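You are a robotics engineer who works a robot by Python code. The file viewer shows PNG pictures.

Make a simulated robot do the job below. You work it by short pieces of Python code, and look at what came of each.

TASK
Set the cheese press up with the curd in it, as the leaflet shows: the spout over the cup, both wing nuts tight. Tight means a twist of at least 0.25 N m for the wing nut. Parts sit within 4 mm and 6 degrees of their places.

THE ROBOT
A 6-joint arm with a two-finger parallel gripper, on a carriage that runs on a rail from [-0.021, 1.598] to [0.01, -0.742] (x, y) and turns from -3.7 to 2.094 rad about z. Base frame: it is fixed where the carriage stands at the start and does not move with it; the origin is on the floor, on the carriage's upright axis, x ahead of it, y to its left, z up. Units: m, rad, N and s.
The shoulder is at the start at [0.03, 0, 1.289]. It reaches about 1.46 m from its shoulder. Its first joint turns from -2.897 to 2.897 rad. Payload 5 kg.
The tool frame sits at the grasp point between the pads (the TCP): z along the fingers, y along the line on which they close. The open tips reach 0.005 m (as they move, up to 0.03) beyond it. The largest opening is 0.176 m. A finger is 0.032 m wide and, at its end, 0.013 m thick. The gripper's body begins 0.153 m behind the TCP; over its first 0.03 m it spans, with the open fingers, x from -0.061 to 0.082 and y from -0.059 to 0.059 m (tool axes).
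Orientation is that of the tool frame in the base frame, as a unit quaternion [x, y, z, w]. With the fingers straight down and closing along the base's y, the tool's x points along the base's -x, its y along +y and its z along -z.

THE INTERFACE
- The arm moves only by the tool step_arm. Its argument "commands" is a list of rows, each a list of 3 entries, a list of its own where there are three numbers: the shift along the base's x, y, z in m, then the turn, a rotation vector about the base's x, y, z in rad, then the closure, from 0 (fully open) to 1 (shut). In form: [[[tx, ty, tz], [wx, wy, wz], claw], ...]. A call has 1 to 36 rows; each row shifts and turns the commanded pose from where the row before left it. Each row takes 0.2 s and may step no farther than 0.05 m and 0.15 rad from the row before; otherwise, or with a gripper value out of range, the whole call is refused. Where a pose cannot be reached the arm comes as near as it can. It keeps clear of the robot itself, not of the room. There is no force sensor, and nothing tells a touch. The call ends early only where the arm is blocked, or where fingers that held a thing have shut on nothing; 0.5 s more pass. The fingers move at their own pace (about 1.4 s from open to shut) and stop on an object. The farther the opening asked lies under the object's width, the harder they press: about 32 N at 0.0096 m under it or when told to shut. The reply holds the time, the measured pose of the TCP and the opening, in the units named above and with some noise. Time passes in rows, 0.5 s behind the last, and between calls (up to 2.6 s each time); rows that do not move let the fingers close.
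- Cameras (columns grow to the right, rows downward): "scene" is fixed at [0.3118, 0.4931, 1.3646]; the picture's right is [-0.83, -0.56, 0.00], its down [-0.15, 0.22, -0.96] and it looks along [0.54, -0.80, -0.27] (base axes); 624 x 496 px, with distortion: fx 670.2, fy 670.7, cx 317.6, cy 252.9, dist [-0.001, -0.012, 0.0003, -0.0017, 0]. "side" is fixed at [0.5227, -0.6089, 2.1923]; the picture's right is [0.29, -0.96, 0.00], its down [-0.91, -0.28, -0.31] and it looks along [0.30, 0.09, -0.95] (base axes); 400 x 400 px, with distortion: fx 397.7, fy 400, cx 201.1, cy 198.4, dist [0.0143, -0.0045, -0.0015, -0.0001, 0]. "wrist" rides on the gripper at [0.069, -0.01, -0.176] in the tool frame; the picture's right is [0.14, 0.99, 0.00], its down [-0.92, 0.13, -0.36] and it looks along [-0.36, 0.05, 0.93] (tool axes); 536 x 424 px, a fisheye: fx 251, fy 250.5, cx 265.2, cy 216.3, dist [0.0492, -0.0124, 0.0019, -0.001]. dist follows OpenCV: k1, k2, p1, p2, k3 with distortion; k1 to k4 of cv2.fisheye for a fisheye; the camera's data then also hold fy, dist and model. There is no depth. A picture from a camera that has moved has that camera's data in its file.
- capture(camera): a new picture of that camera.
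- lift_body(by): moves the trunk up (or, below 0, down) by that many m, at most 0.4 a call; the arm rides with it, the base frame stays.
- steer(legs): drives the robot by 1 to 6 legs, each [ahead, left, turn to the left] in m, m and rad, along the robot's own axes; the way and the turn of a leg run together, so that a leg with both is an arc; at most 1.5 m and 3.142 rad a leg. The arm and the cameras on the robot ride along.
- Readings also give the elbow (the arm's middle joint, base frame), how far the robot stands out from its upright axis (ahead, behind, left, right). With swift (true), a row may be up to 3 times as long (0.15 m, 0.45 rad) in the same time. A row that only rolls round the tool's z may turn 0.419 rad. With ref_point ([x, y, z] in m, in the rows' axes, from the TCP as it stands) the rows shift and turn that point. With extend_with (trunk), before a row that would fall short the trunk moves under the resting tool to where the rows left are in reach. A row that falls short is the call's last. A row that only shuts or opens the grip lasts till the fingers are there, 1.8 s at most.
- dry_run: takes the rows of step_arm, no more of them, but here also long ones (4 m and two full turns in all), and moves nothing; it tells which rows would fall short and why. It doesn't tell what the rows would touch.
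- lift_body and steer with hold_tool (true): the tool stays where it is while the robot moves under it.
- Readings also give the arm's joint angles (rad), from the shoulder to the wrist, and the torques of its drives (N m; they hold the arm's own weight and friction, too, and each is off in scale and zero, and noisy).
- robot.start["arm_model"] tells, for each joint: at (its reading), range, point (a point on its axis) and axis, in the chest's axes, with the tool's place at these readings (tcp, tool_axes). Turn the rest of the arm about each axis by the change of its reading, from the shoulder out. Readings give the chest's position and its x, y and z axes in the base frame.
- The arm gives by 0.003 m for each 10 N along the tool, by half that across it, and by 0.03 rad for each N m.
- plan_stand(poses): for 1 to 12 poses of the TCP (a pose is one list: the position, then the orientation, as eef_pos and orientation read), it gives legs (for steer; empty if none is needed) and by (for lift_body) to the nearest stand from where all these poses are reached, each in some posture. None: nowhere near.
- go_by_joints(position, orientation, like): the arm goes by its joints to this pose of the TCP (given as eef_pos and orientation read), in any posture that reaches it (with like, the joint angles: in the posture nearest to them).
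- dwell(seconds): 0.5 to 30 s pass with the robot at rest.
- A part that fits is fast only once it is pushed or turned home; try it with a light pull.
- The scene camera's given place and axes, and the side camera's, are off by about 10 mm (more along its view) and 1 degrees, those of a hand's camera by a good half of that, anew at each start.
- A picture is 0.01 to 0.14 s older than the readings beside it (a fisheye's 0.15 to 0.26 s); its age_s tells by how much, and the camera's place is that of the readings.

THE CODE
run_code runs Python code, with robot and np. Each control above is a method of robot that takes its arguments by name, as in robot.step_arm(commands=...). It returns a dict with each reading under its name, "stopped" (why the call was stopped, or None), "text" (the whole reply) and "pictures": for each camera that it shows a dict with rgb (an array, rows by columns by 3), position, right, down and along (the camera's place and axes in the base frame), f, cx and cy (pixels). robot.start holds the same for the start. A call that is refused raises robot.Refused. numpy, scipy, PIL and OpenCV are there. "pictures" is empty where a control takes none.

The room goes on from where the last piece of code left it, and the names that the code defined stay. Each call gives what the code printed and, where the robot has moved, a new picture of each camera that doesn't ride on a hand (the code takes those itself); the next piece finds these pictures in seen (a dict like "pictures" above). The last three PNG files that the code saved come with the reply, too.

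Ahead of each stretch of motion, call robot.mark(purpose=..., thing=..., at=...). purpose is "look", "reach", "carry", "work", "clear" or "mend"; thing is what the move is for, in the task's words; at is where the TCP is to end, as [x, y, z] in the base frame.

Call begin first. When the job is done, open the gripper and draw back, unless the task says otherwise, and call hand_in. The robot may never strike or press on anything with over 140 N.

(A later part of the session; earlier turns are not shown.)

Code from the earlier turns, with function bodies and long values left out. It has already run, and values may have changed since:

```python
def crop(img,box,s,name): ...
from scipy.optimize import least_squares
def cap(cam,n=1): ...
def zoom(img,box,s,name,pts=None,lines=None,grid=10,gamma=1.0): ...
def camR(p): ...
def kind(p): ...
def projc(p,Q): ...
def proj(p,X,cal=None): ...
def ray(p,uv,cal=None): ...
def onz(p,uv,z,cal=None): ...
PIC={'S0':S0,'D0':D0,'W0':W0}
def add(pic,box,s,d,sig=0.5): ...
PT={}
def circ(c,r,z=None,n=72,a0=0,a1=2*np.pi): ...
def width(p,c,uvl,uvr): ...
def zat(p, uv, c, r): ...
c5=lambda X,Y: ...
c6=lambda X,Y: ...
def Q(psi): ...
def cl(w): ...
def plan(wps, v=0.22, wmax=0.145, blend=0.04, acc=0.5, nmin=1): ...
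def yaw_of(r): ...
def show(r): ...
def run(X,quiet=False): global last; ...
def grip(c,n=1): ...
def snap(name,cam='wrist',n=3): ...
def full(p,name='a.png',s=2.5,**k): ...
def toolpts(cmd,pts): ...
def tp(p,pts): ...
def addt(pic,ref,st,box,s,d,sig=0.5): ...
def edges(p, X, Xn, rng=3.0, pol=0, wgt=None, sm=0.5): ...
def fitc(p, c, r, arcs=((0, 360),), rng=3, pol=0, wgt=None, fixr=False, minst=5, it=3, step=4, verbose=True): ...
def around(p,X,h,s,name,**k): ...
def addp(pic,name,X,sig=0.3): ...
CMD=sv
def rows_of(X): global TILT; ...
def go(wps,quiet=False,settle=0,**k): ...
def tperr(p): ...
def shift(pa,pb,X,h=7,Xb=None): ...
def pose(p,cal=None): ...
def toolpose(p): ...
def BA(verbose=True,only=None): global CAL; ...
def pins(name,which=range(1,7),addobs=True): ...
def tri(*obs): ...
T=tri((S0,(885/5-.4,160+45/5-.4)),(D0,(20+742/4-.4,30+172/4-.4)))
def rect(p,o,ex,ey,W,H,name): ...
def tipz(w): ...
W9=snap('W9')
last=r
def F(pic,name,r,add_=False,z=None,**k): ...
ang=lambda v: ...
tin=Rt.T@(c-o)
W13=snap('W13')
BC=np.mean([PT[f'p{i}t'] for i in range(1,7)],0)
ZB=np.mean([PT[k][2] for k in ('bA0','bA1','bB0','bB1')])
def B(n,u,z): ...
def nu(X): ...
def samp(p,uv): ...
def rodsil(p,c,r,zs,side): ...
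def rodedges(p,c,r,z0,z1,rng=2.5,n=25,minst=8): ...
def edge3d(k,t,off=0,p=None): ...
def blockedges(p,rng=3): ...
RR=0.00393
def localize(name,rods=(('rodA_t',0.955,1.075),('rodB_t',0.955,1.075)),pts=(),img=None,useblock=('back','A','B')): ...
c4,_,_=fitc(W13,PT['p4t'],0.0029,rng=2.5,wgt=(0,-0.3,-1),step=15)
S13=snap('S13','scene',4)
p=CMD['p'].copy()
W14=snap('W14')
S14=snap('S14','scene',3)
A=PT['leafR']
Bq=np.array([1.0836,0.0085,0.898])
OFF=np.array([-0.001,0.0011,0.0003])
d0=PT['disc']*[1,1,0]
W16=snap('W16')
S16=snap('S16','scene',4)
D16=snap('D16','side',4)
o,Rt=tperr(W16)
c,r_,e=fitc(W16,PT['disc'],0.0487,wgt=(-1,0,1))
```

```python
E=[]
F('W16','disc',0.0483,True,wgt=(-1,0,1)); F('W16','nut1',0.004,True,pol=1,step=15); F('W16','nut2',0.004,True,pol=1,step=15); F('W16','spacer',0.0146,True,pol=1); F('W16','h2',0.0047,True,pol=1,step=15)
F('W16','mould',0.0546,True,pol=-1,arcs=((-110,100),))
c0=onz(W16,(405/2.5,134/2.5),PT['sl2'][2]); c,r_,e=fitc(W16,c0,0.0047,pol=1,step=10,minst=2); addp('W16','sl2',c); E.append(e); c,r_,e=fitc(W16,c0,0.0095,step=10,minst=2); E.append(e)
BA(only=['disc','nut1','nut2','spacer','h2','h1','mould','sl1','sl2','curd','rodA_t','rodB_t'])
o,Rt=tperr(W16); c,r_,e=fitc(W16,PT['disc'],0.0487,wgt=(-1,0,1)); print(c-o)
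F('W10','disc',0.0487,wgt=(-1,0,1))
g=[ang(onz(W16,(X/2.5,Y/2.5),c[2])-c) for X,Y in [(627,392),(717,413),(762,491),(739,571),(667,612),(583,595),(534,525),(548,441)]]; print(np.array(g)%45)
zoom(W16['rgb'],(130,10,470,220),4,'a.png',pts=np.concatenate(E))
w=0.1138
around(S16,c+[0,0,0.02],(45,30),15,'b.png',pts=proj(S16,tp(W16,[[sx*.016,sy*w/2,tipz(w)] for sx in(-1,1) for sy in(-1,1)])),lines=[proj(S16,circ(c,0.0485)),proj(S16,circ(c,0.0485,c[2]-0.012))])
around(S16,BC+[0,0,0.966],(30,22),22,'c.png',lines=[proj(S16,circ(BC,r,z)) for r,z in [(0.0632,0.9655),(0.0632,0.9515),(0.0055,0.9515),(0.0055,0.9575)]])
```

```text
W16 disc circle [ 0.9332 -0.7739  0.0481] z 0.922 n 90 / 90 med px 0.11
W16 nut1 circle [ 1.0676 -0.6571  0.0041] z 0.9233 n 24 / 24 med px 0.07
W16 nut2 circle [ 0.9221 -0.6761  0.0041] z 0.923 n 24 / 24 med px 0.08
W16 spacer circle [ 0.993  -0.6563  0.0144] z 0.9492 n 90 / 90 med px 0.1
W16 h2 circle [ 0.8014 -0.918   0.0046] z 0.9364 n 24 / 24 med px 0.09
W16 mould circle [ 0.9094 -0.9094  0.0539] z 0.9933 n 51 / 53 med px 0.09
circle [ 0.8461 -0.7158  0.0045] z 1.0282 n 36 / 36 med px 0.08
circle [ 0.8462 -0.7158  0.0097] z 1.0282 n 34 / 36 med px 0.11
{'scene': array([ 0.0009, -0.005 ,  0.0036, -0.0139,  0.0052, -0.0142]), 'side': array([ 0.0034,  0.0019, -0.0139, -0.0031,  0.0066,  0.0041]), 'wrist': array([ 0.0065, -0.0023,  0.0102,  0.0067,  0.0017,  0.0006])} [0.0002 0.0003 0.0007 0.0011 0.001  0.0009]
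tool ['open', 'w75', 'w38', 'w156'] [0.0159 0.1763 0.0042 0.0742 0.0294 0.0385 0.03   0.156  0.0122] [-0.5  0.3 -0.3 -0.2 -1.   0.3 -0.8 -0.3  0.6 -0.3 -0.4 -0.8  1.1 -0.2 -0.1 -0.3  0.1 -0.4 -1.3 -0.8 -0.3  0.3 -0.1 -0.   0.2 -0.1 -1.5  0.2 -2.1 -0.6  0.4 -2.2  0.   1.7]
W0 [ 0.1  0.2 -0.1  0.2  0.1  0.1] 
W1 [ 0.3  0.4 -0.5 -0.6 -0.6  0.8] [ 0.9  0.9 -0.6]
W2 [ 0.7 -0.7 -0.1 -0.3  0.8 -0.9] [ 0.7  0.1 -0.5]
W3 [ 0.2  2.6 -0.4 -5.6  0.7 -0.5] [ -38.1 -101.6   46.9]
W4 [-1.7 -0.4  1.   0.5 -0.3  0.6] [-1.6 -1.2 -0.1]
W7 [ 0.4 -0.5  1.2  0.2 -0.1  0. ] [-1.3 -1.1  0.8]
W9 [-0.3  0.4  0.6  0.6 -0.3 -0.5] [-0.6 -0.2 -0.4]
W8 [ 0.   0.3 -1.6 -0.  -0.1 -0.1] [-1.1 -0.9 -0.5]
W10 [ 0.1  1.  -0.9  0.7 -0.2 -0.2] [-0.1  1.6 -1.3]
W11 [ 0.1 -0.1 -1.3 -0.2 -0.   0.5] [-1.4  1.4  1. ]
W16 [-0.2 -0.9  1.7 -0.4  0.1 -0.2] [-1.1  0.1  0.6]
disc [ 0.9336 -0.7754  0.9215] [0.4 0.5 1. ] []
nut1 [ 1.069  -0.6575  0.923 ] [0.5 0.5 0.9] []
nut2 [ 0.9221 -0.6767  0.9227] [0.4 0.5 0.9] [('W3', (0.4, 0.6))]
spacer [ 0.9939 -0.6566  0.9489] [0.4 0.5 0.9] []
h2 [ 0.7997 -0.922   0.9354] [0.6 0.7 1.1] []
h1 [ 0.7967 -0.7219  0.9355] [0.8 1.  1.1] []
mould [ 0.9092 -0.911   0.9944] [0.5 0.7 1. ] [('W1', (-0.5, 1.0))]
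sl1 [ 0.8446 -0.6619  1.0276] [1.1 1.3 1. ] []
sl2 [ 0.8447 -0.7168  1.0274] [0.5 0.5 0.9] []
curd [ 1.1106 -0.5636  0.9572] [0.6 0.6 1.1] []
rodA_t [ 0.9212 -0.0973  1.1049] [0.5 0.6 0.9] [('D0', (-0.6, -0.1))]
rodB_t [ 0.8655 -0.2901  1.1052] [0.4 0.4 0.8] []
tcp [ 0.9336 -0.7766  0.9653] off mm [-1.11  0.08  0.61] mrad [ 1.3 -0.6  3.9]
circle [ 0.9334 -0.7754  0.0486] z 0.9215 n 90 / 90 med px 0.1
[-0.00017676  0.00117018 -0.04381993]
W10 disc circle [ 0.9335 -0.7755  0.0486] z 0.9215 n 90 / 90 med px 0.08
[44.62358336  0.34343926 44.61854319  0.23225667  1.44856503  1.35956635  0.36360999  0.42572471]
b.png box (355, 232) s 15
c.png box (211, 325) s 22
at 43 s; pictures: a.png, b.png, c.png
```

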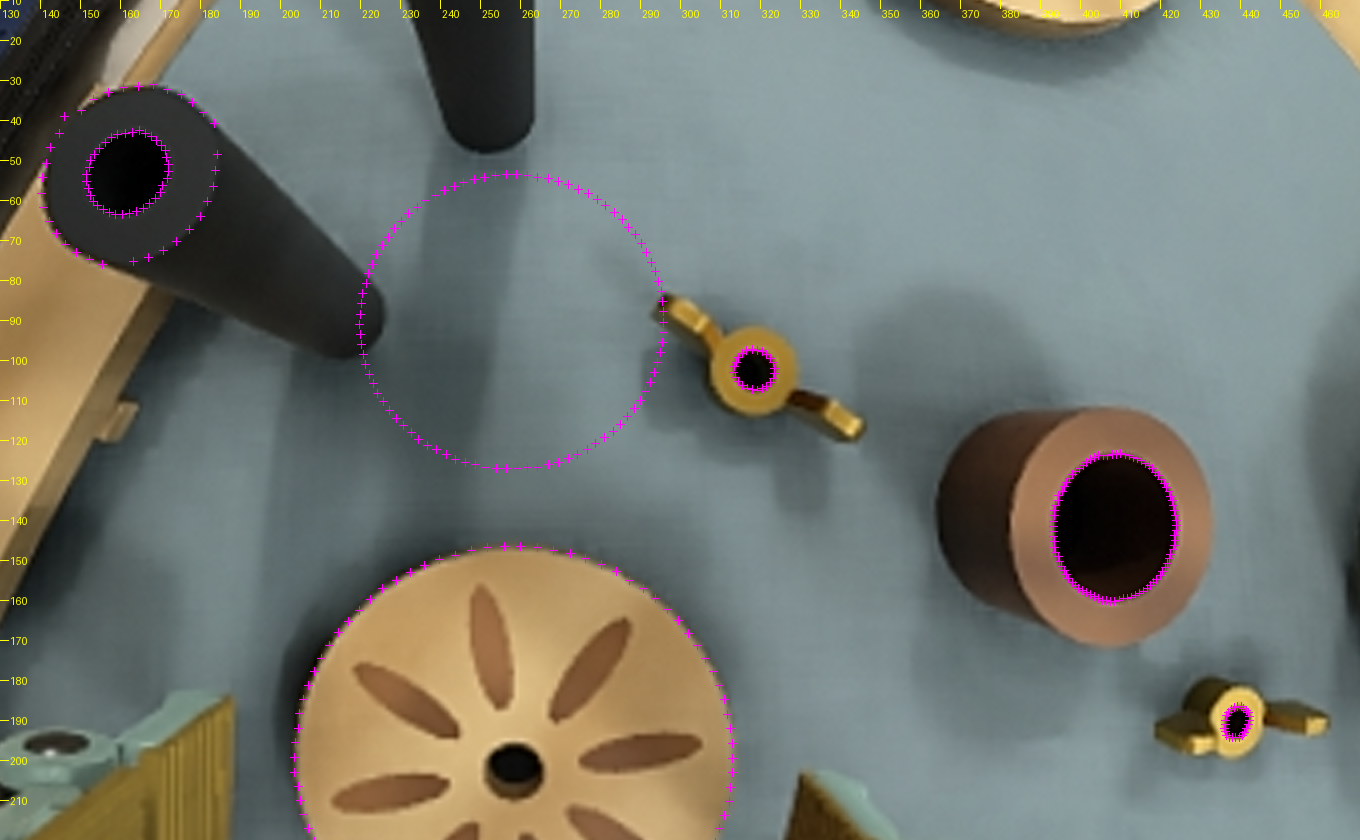

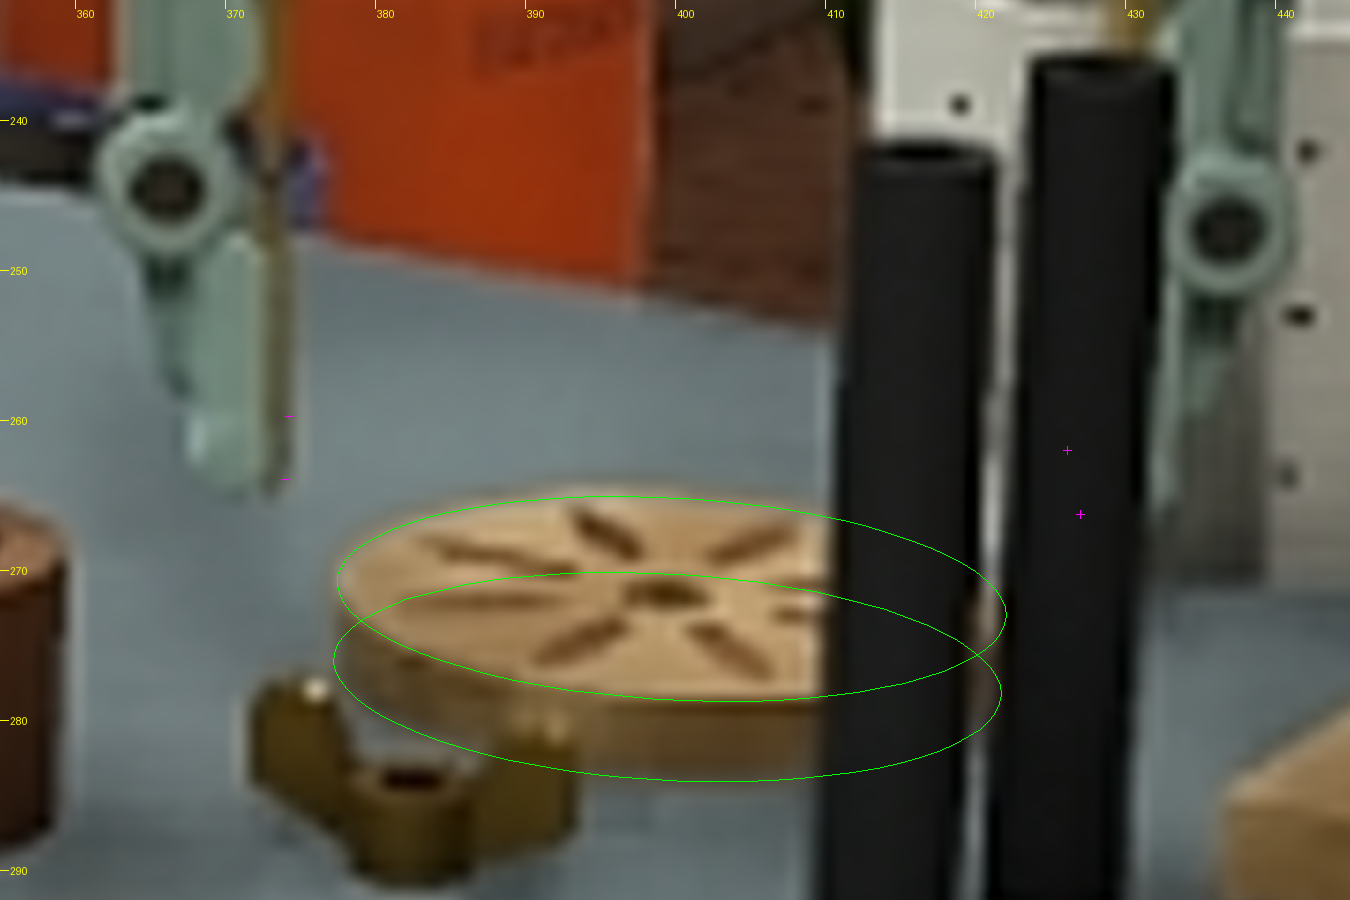

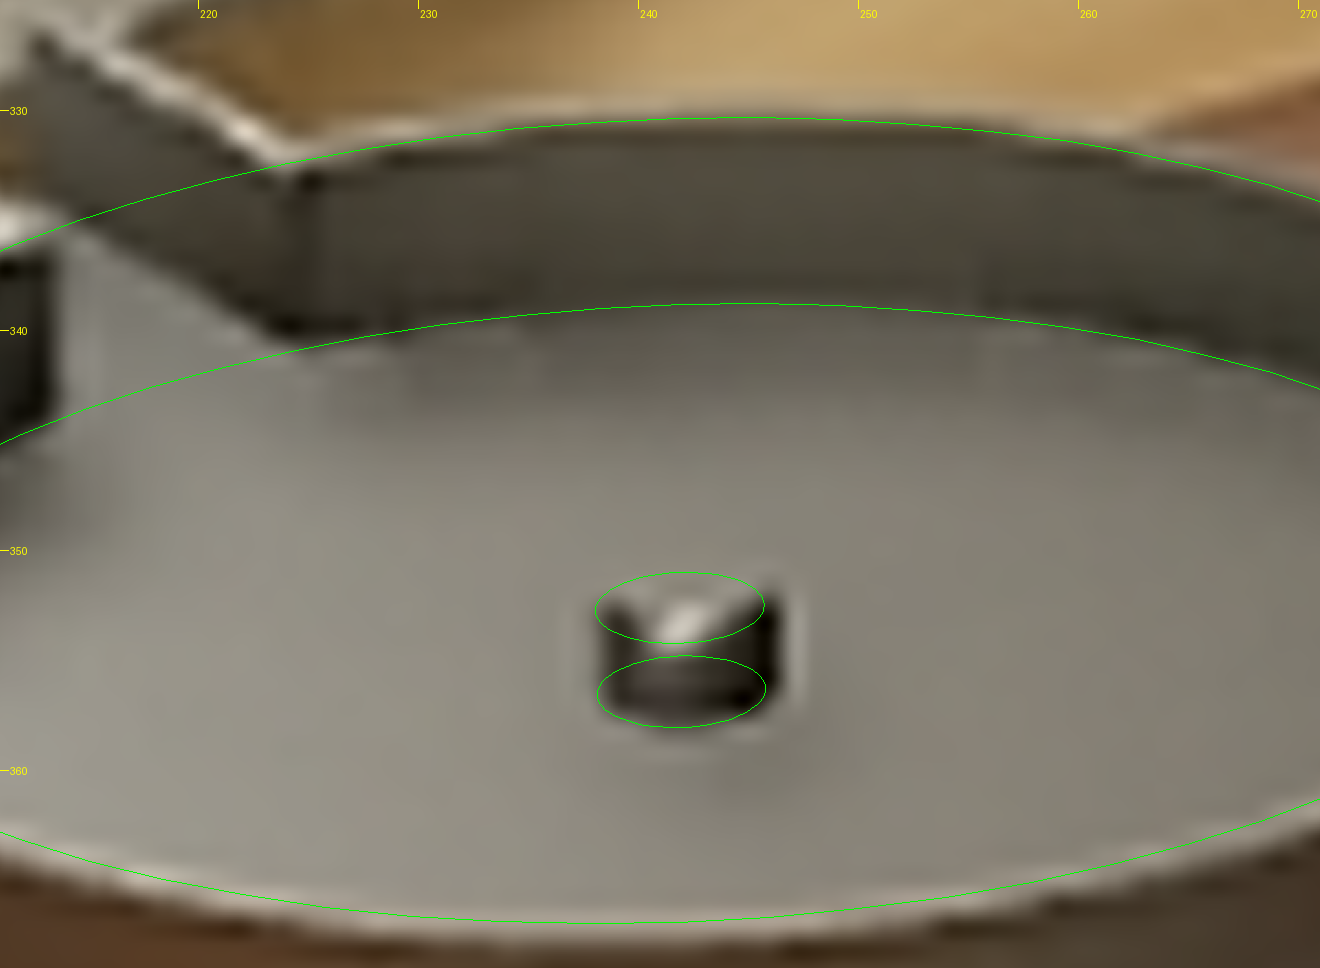

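```python
go([(CMD['p']+[-0.0002,0.0011,-0.0217],None,cl(0.108))],v=0.08,acc=0.25)
grip(1.0)
W17=snap('W17'); S17=snap('S17','scene',3); o,Rt=tperr(W17)
def fit3(p,c,r,**k):
    # circle of known radius: its height from its size
    c=np.array(c,float)
    for i in range(2):
        c,r_,e=fitc(p,c,r,verbose=False,**k); oc=pose(p)[0]; c=oc+(c-oc)*r/r_
    return c,e
c,e=fit3(W17,o-[0,0,0.022],0.0486,wgt=(-1,0,1),arcs=((50,185),(230,365))); din=Rt.T@(c-o); print(din)
w=last['grip_width']
around(W17,c,90,6,'a.png',pts=e)
around(S17,c+[0,0,0.01],(45,30),15,'b.png',pts=proj(S17,tp(W17,[[sx*.016,sy*w/2,tipz(w)] for sx in(-1,1) for sy in(-1,1)])))
```

```text
t 44.2 cmd [ 0.9345 -0.7756  0.943 ] -62.0 err mm [-0.3  0.6  0.2] mrad [1.  1.7 4.4] w 0.108 q [0.143, 0.991, 0.0, 1.45, 0.0, 0.7, 0.937] tau [-2.19, -77.06, 1.24, -14.19, 0.04, 0.17, -0.07] chest [0.0073, -0.6461, 1.2885] 
t 45.3 cmd [ 0.9345 -0.7756  0.943 ] -62.0 err mm [-0.3  0.7  0.6] mrad [0.  0.  4.4] w 0.0965 q [0.143, 0.991, 0.0, 1.452, 0.0, 0.698, 0.937] tau [-1.63, -76.05, 1.66, -13.6, 0.15, -0.12, 0.01] chest [0.0073, -0.6461, 1.2886] 
tcp [ 0.9348 -0.7756  0.9444] off mm [ 0.26 -0.02  1.37] mrad [-0.4  1.3  4.9]
[ 0.00033728 -0.00006512  0.02082404]
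a.png box (167, 122) s 6
b.png box (354, 236) s 15
at 45 s; pictures: scene, side, a.png, b.png
```

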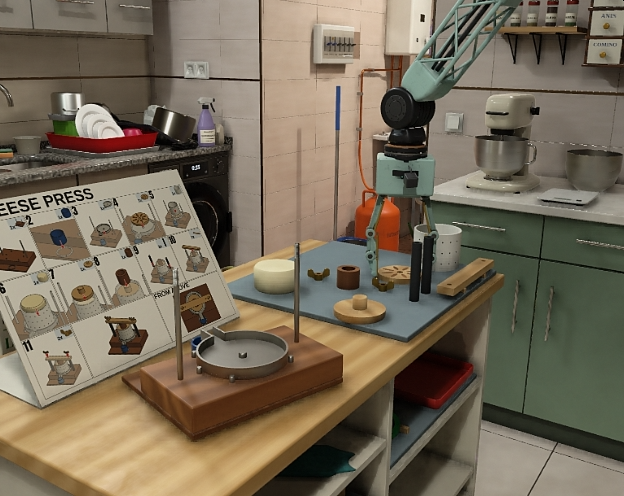

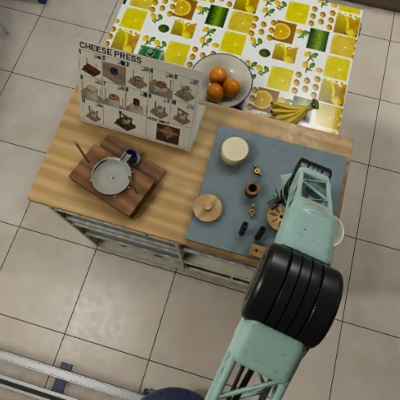

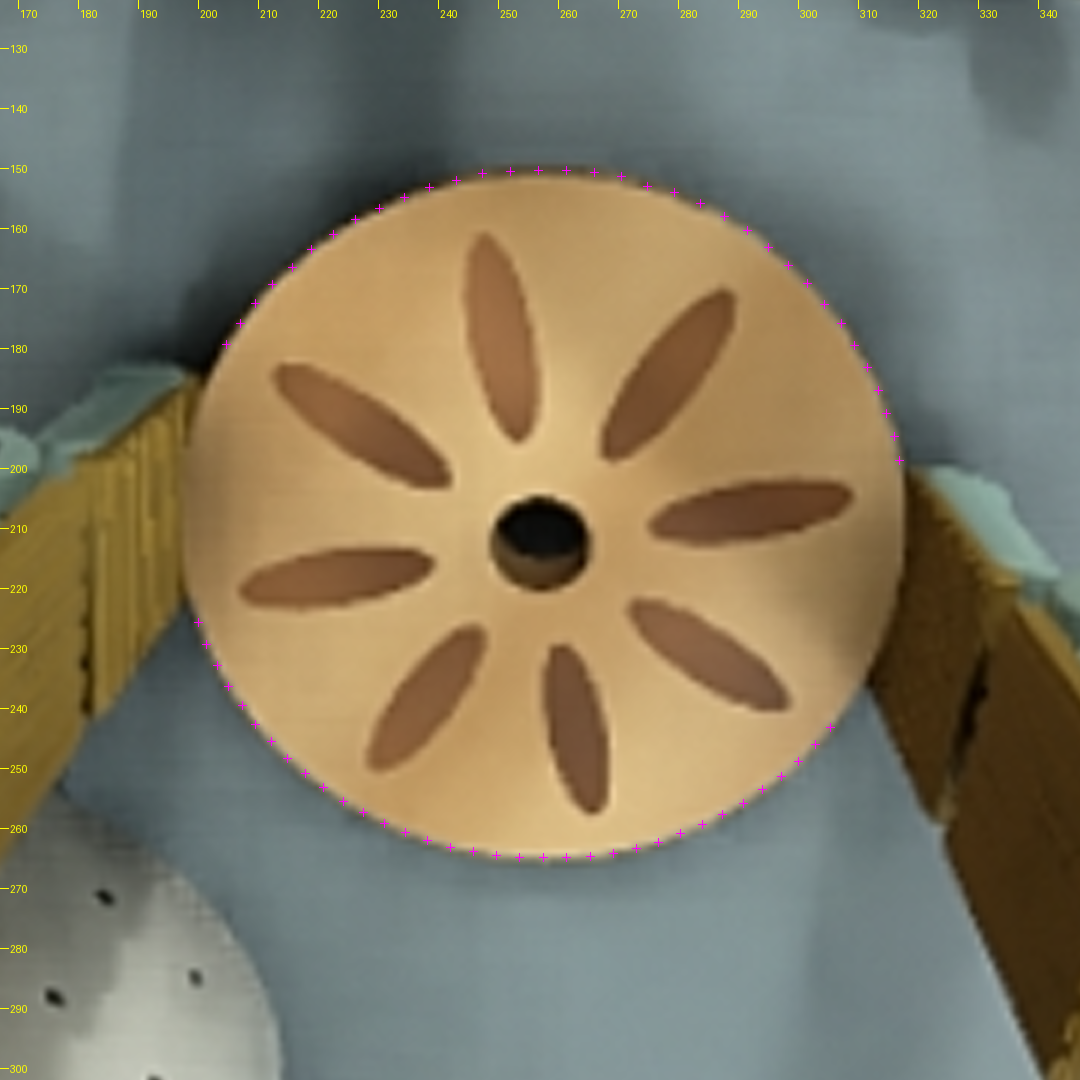

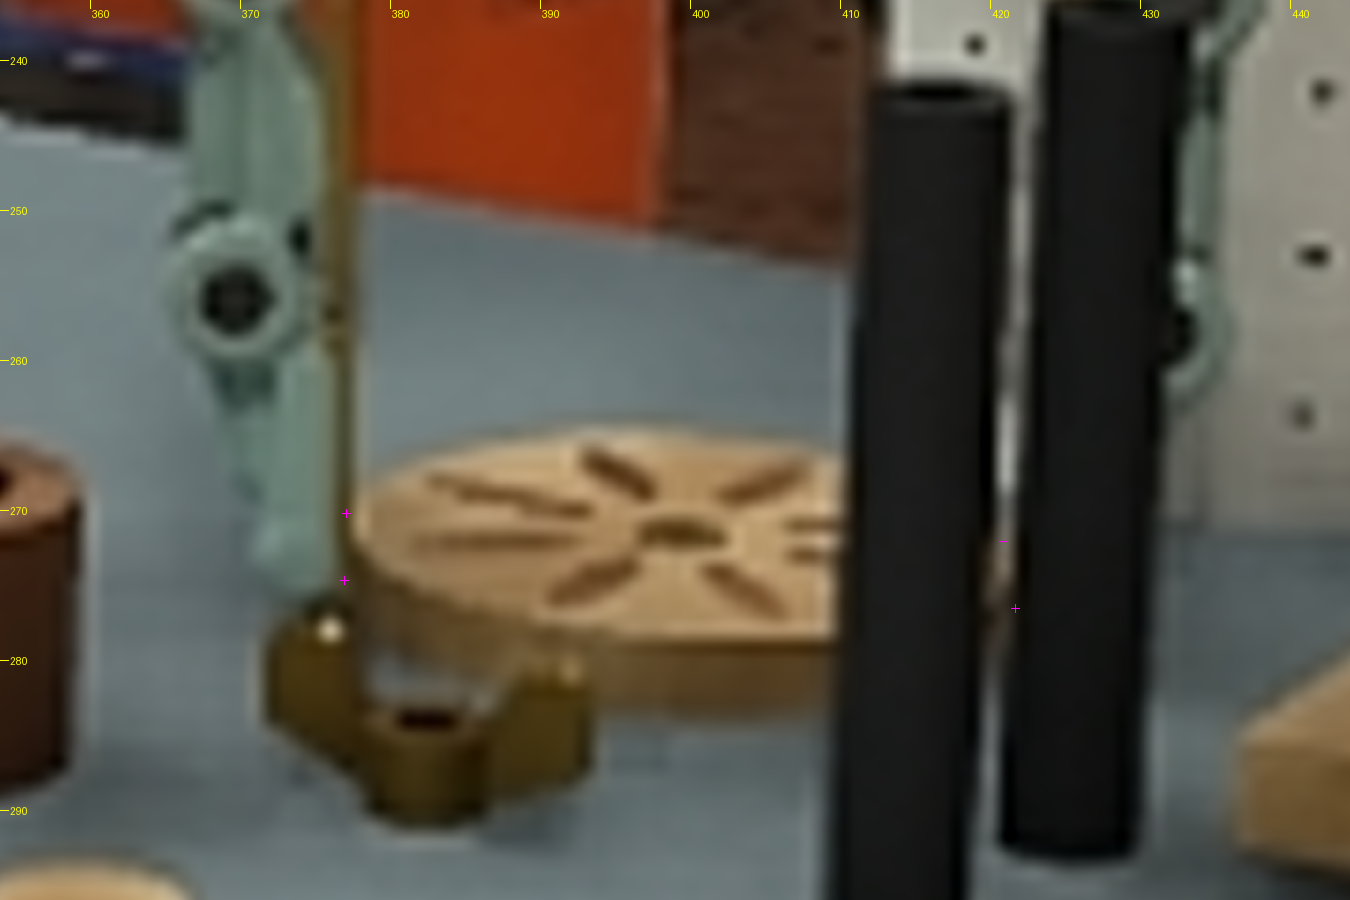

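```python
OFFP=np.array([-0.0013,0.0007,-0.0013])
TC=BC+[-0.0003,-0.0003,0]
robot.mark(purpose='carry',thing='grooved draining disc',at=[0.893,-0.194,0.993])
go([(CMD['p']*[1,1,0]+[0,0,1.02],),((0.99,-0.62,1.03),-50),(B(0.125,0.0,1.03),-33.5),(TC+[0,0,1.03]-OFFP,),(TC+[0,0,1.001]-OFFP,)],v=0.16,acc=0.22,blend=[0.025,0.06,0.05,0.02],settle=1)
W18=snap('W18'); S18=snap('S18','scene',3)
o,Rt=localize('W18',rods=(('rodA_t',0.955,1.075),),img='a.png')
c,e=fit3(W18,o+Rt@din,0.0486,wgt=(-1,0,1),arcs=((80,215),(260,395))); print(Rt.T@(c-o),(c-BC)*1000)
around(S18,BC+[0,0,0.97],(65,45),11,'b.png',lines=[proj(S18,circ(c,0.0486)),proj(S18,circ(c,0.0486,c[2]-0.012))])
```

```text
t 51.3 cmd [ 0.8944 -0.195   1.0023] -33.5 err mm [ 1.1 -0.1  0.8] mrad [ 0.6  1.9 -1.9] w 0.0965 q [-0.485, 1.012, 0.0, 1.234, 0.002, 0.897, 1.072] tau [-1.44, -80.26, 1.74, -16.46, 0.0, 0.01, 0.0] chest [0.0074, -0.6459, 1.2886] 
loc W18 [ 0.82  0.4  -0.02 -0.55 -0.34 -0.01] sd [0.23 0.22 0.21 0.76 0.92 0.69] n 146 med 0.17
tcp [ 0.8951 -0.1939  1.0039] off mm [0.72 1.12 1.62] mrad [-1.8  3.4 -1. ]
[ 0.00031656 -0.00003943  0.02063387] [  1.36810716   0.22790146 983.2887976 ]
b.png box (176, 299) s 11
at 51 s; pictures: scene, side, a.png, b.png
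```

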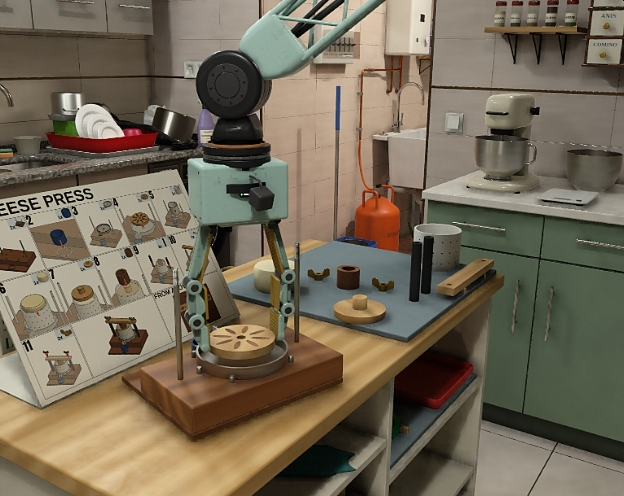

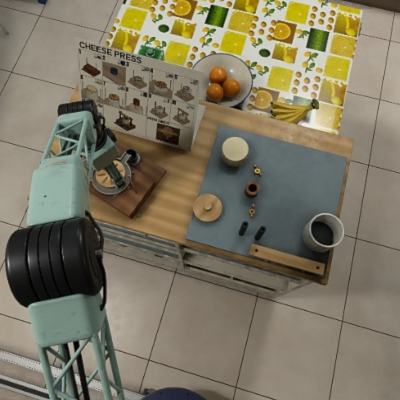

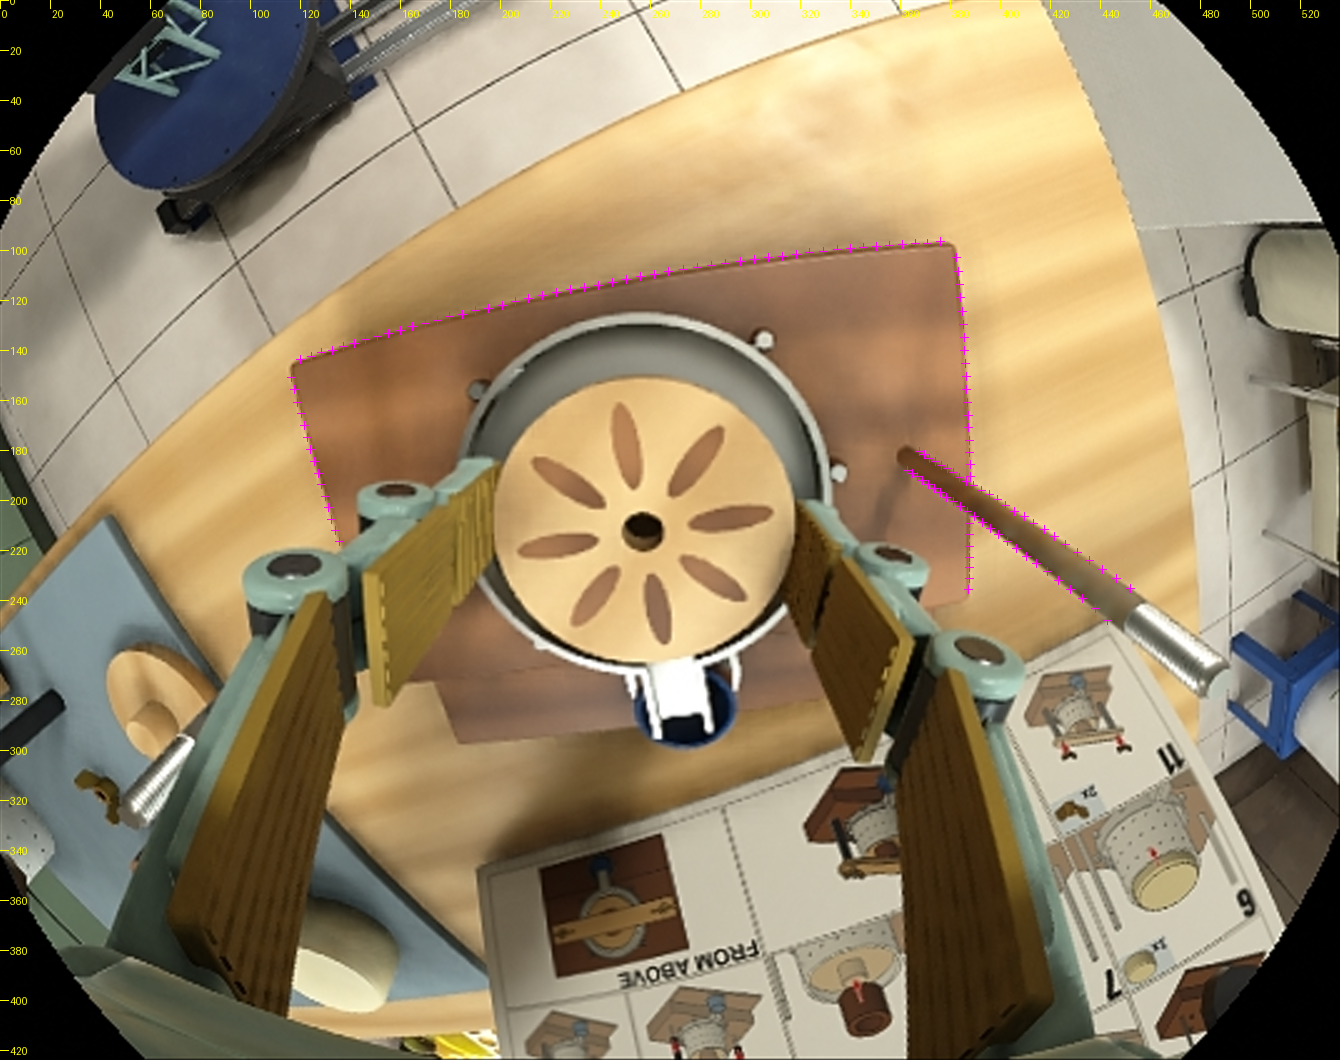

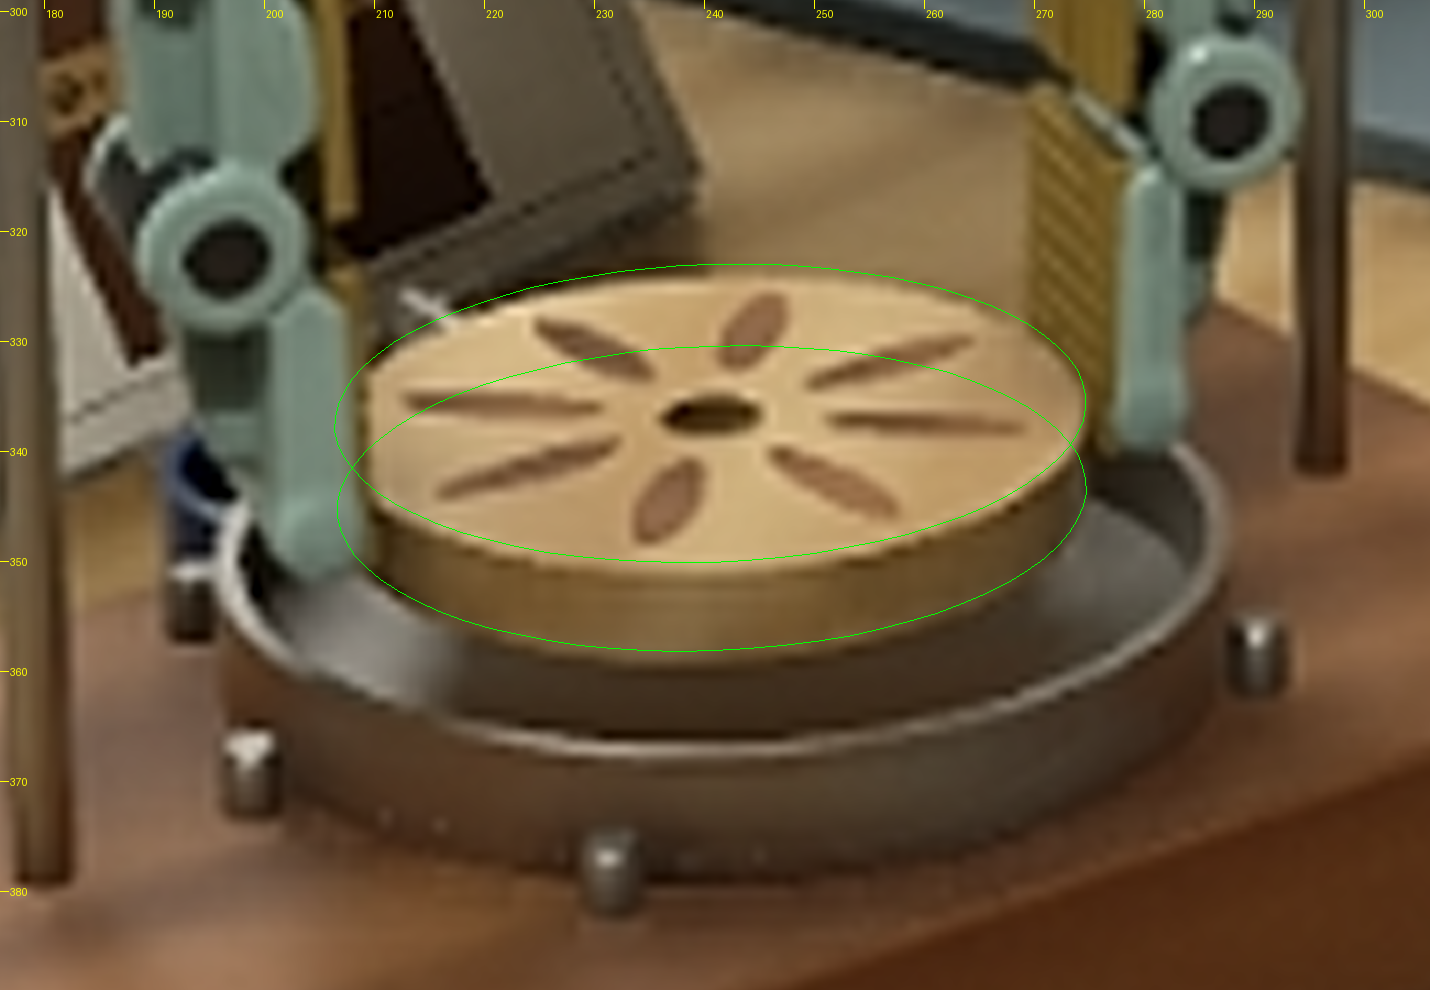

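```python
def discoff(name):
    p=PIC[name]; o,Rt=localize(name,rods=(('rodA_t',0.955,1.075),))
    c,r_,e=fitc(p,o-[0,0,0.022],0.0489,wgt=(-1,0,1),arcs=((80,215),(260,395))); print(Rt.T@(c-o))
    t,r_,e=fitc(p,BC+[0,0,0.9655],0.0662,pol=-1,arcs=((80,220),(260,325),(0,40)),rng=2)
    print('tray',((t-BC)*1000).round(2),'disc-tray',((c-t)*1000).round(2)); return c-t,o,t
d,o,t=discoff('W18')
go([(CMD['p']-[d[0],d[1],o[2]-0.9935],)],v=0.03,acc=0.1,settle=1)
W19=snap('W19'); S19=snap('S19','scene',3); d,o,t=discoff('W19'); c=t+d
around(S19,BC+[0,0,0.97],(65,45),11,'b.png',lines=[proj(S19,circ(c,0.0489)),proj(S19,circ(c,0.0489,c[2]-0.012))])
around(W19,c,95,6,'a.png')
```

```text
loc W18 [ 0.82  0.4  -0.02 -0.55 -0.34 -0.01] sd [0.23 0.22 0.21 0.76 0.92 0.69] n 146 med 0.17
tcp [ 0.8951 -0.1939  1.0039] off mm [0.72 1.12 1.62] mrad [-1.8  3.4 -1. ]
circle [ 0.8952 -0.1941  0.049 ] z 0.9819 n 68 / 68 med px 0.2
[-0.00018652 -0.00001565  0.02199986]
circle [ 0.893  -0.1943  0.0662] z 0.9655 n 61 / 62 med px 0.1
tray [ -0.38  -0.28 965.5 ] disc-tray [ 2.18  0.25 16.42]
t 52.3 cmd [ 0.8922 -0.1953  0.9919] -33.5 err mm [0.4 0.3 0. ] mrad [-0.8  4.4 -1.9] w 0.0965 q [-0.485, 1.019, 0.0, 1.243, 0.0, 0.881, 1.073] tau [-1.52, -78.94, 1.7, -15.27, -0.12, 0.19, 0.05] chest [0.0072, -0.646, 1.2886] 
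loc W19 [ 0.02  0.6  -0.69 -0.77 -0.14  0.26] sd [0.22 0.21 0.2  0.75 0.92 0.68] n 145 med 0.17
tcp [ 0.8928 -0.1947  0.9928] off mm [0.61 0.58 0.9 ] mrad [-1.7  2.9 -1. ]
circle [ 0.8929 -0.1949  0.0489] z 0.9708 n 68 / 68 med px 0.19
[-0.00012499 -0.00004278  0.02200007]
circle [ 0.8931 -0.1942  0.0662] z 0.9655 n 60 / 62 med px 0.11
tray [ -0.29  -0.14 965.5 ] disc-tray [-0.26 -0.68  5.28]
b.png box (176, 299) s 11
a.png box (162, 117) s 6
at 52 s; pictures: scene, side, b.png, a.png
```

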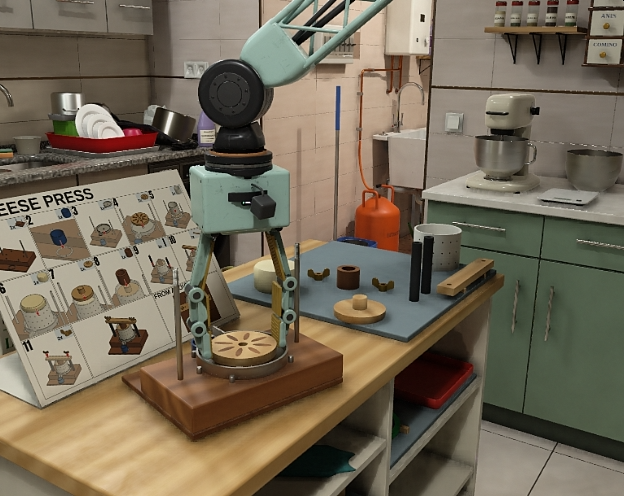

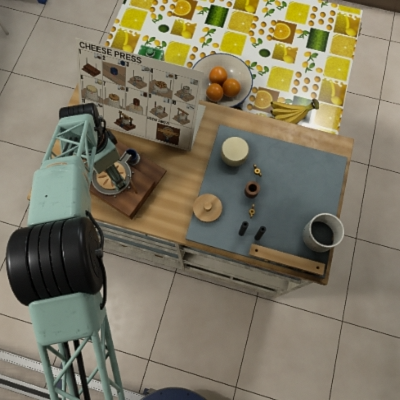

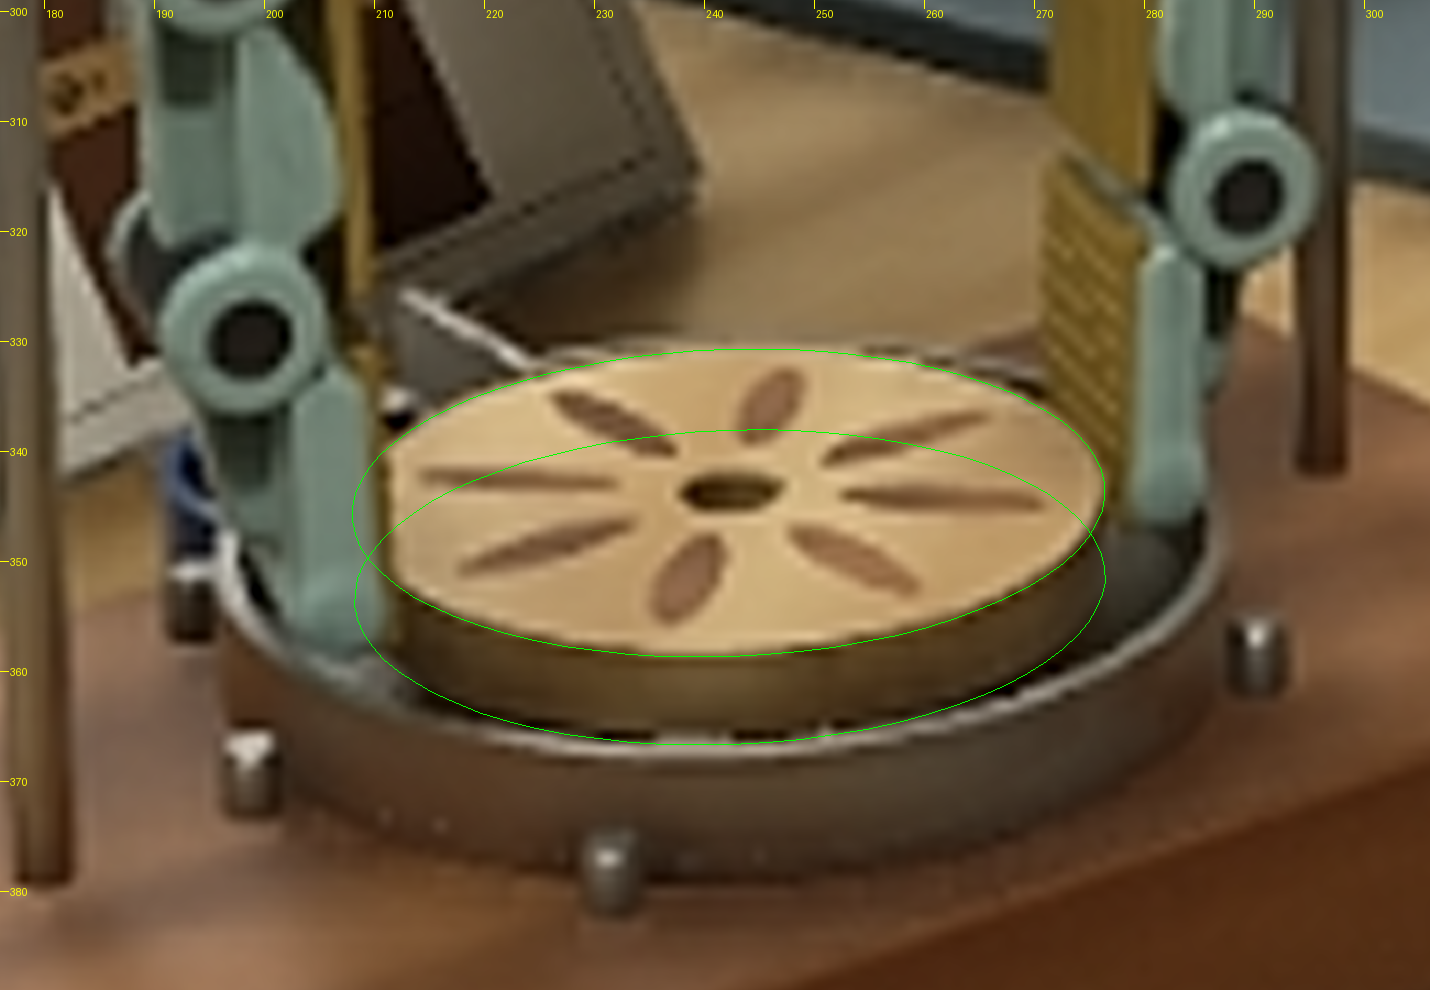

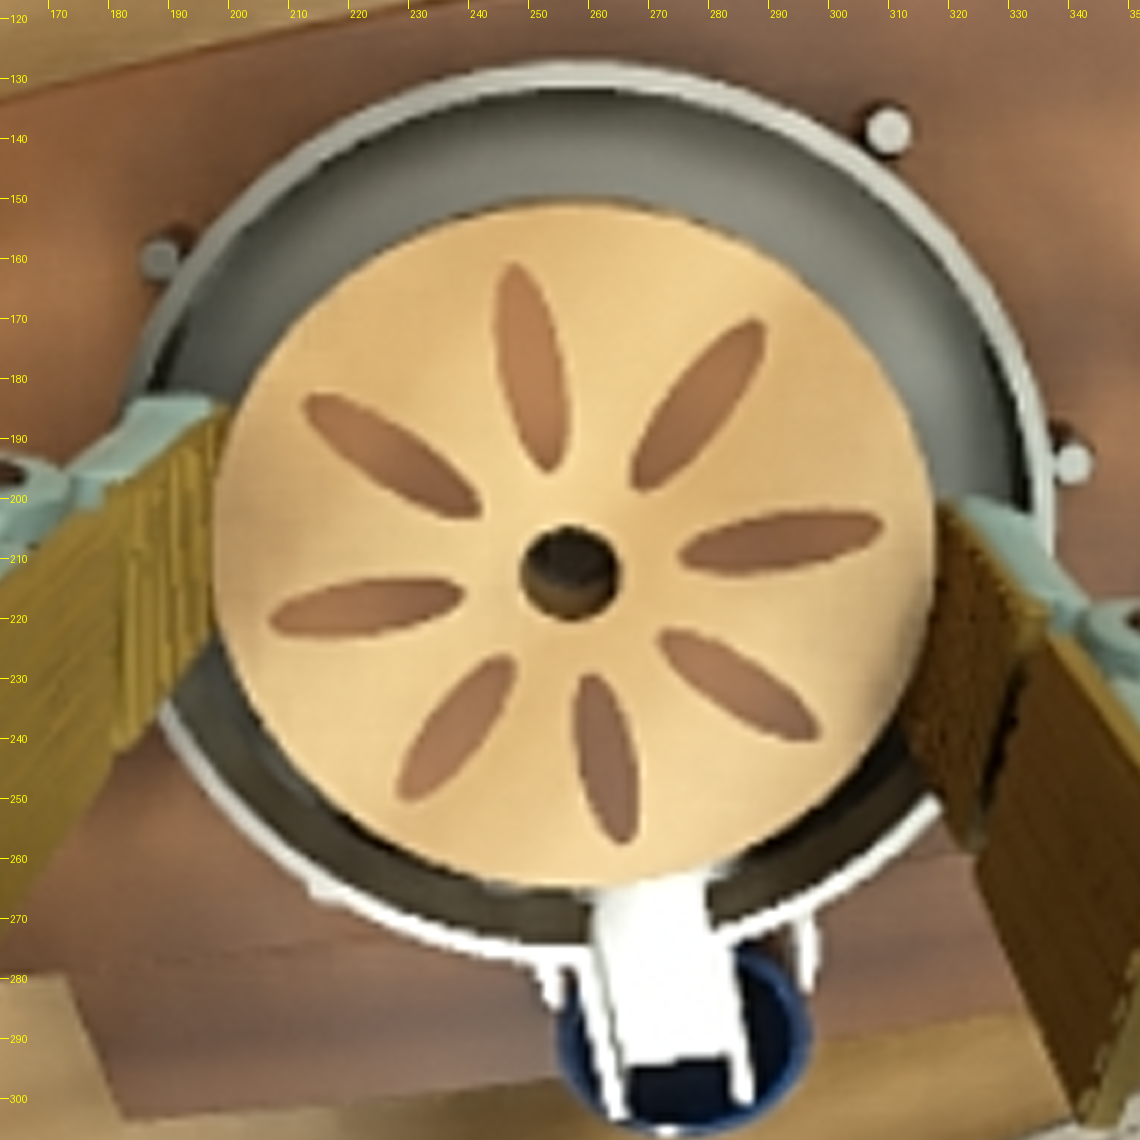

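```python
go([(CMD['p']+[0.00025,0.0006,-0.0018],)],v=0.02,acc=0.1,settle=0)
W20=snap('W20'); d,o,t=discoff('W20')
if np.hypot(*d[:2])<0.0007:
    robot.mark(purpose='clear',thing='grooved draining disc',at=[0.893,-0.194,1.16])
    grip(cl(0.1015))
W21=snap('W21'); S21=snap('S21','scene',3); o,Rt=localize('W21',rods=(('rodA_t',0.955,1.075),))
c,r_,e=fitc(W21,BC+[0,0,0.9635],0.0489,wgt=(-1,0,1),arcs=((80,215),(260,395))); print((c-BC)*1000)
around(S21,BC+[0,0,0.97],(65,45),11,'b.png',lines=[proj(S21,circ(c,0.0489))])
around(W21,c,95,6,'a.png')
```

```text
t 52.8 cmd [ 0.8925 -0.1947  0.9901] -33.5 err mm [-0.1 -0.1  1.3] mrad [-7.1  4.2 -1.9] w 0.0965 q [-0.487, 1.021, 0.0, 1.239, -0.005, 0.887, 1.077] tau [-2.73, -75.55, 0.98, -14.36, 0.6, 0.17, 0.05] chest [0.0071, -0.6461, 1.2886] 
loc W20 [ 0.73  0.22  0.34  0.05  0.04 -0.35] sd [0.22 0.21 0.19 0.74 0.92 0.67] n 145 med 0.17
tcp [ 0.8927 -0.1947  0.9923] off mm [ 0.23 -0.05  2.23] mrad [-5.5  3.1 -0.7]
circle [ 0.8928 -0.195   0.049 ] z 0.9703 n 68 / 68 med px 0.19
[-0.00018228 -0.00005568  0.02200088]
circle [ 0.8932 -0.1943  0.0663] z 0.9655 n 59 / 62 med px 0.11
tray [ -0.23  -0.22 965.5 ] disc-tray [-0.42 -0.75  4.81]
loc W21 [ 0.73  0.22  0.33  0.04  0.03 -0.34] sd [0.22 0.21 0.2  0.75 0.92 0.67] n 145 med 0.17
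tcp [ 0.8927 -0.1947  0.9923] off mm [ 0.23 -0.05  2.22] mrad [-5.5  3.1 -0.7]
circle [ 0.8949 -0.1963  0.0507] z 0.9635 n 68 / 68 med px 0.19
[  1.45851927  -2.26777445 963.5       ]
b.png box (176, 299) s 11
a.png box (162, 117) s 6
at 53 s; pictures: scene, side, b.png, a.png
```

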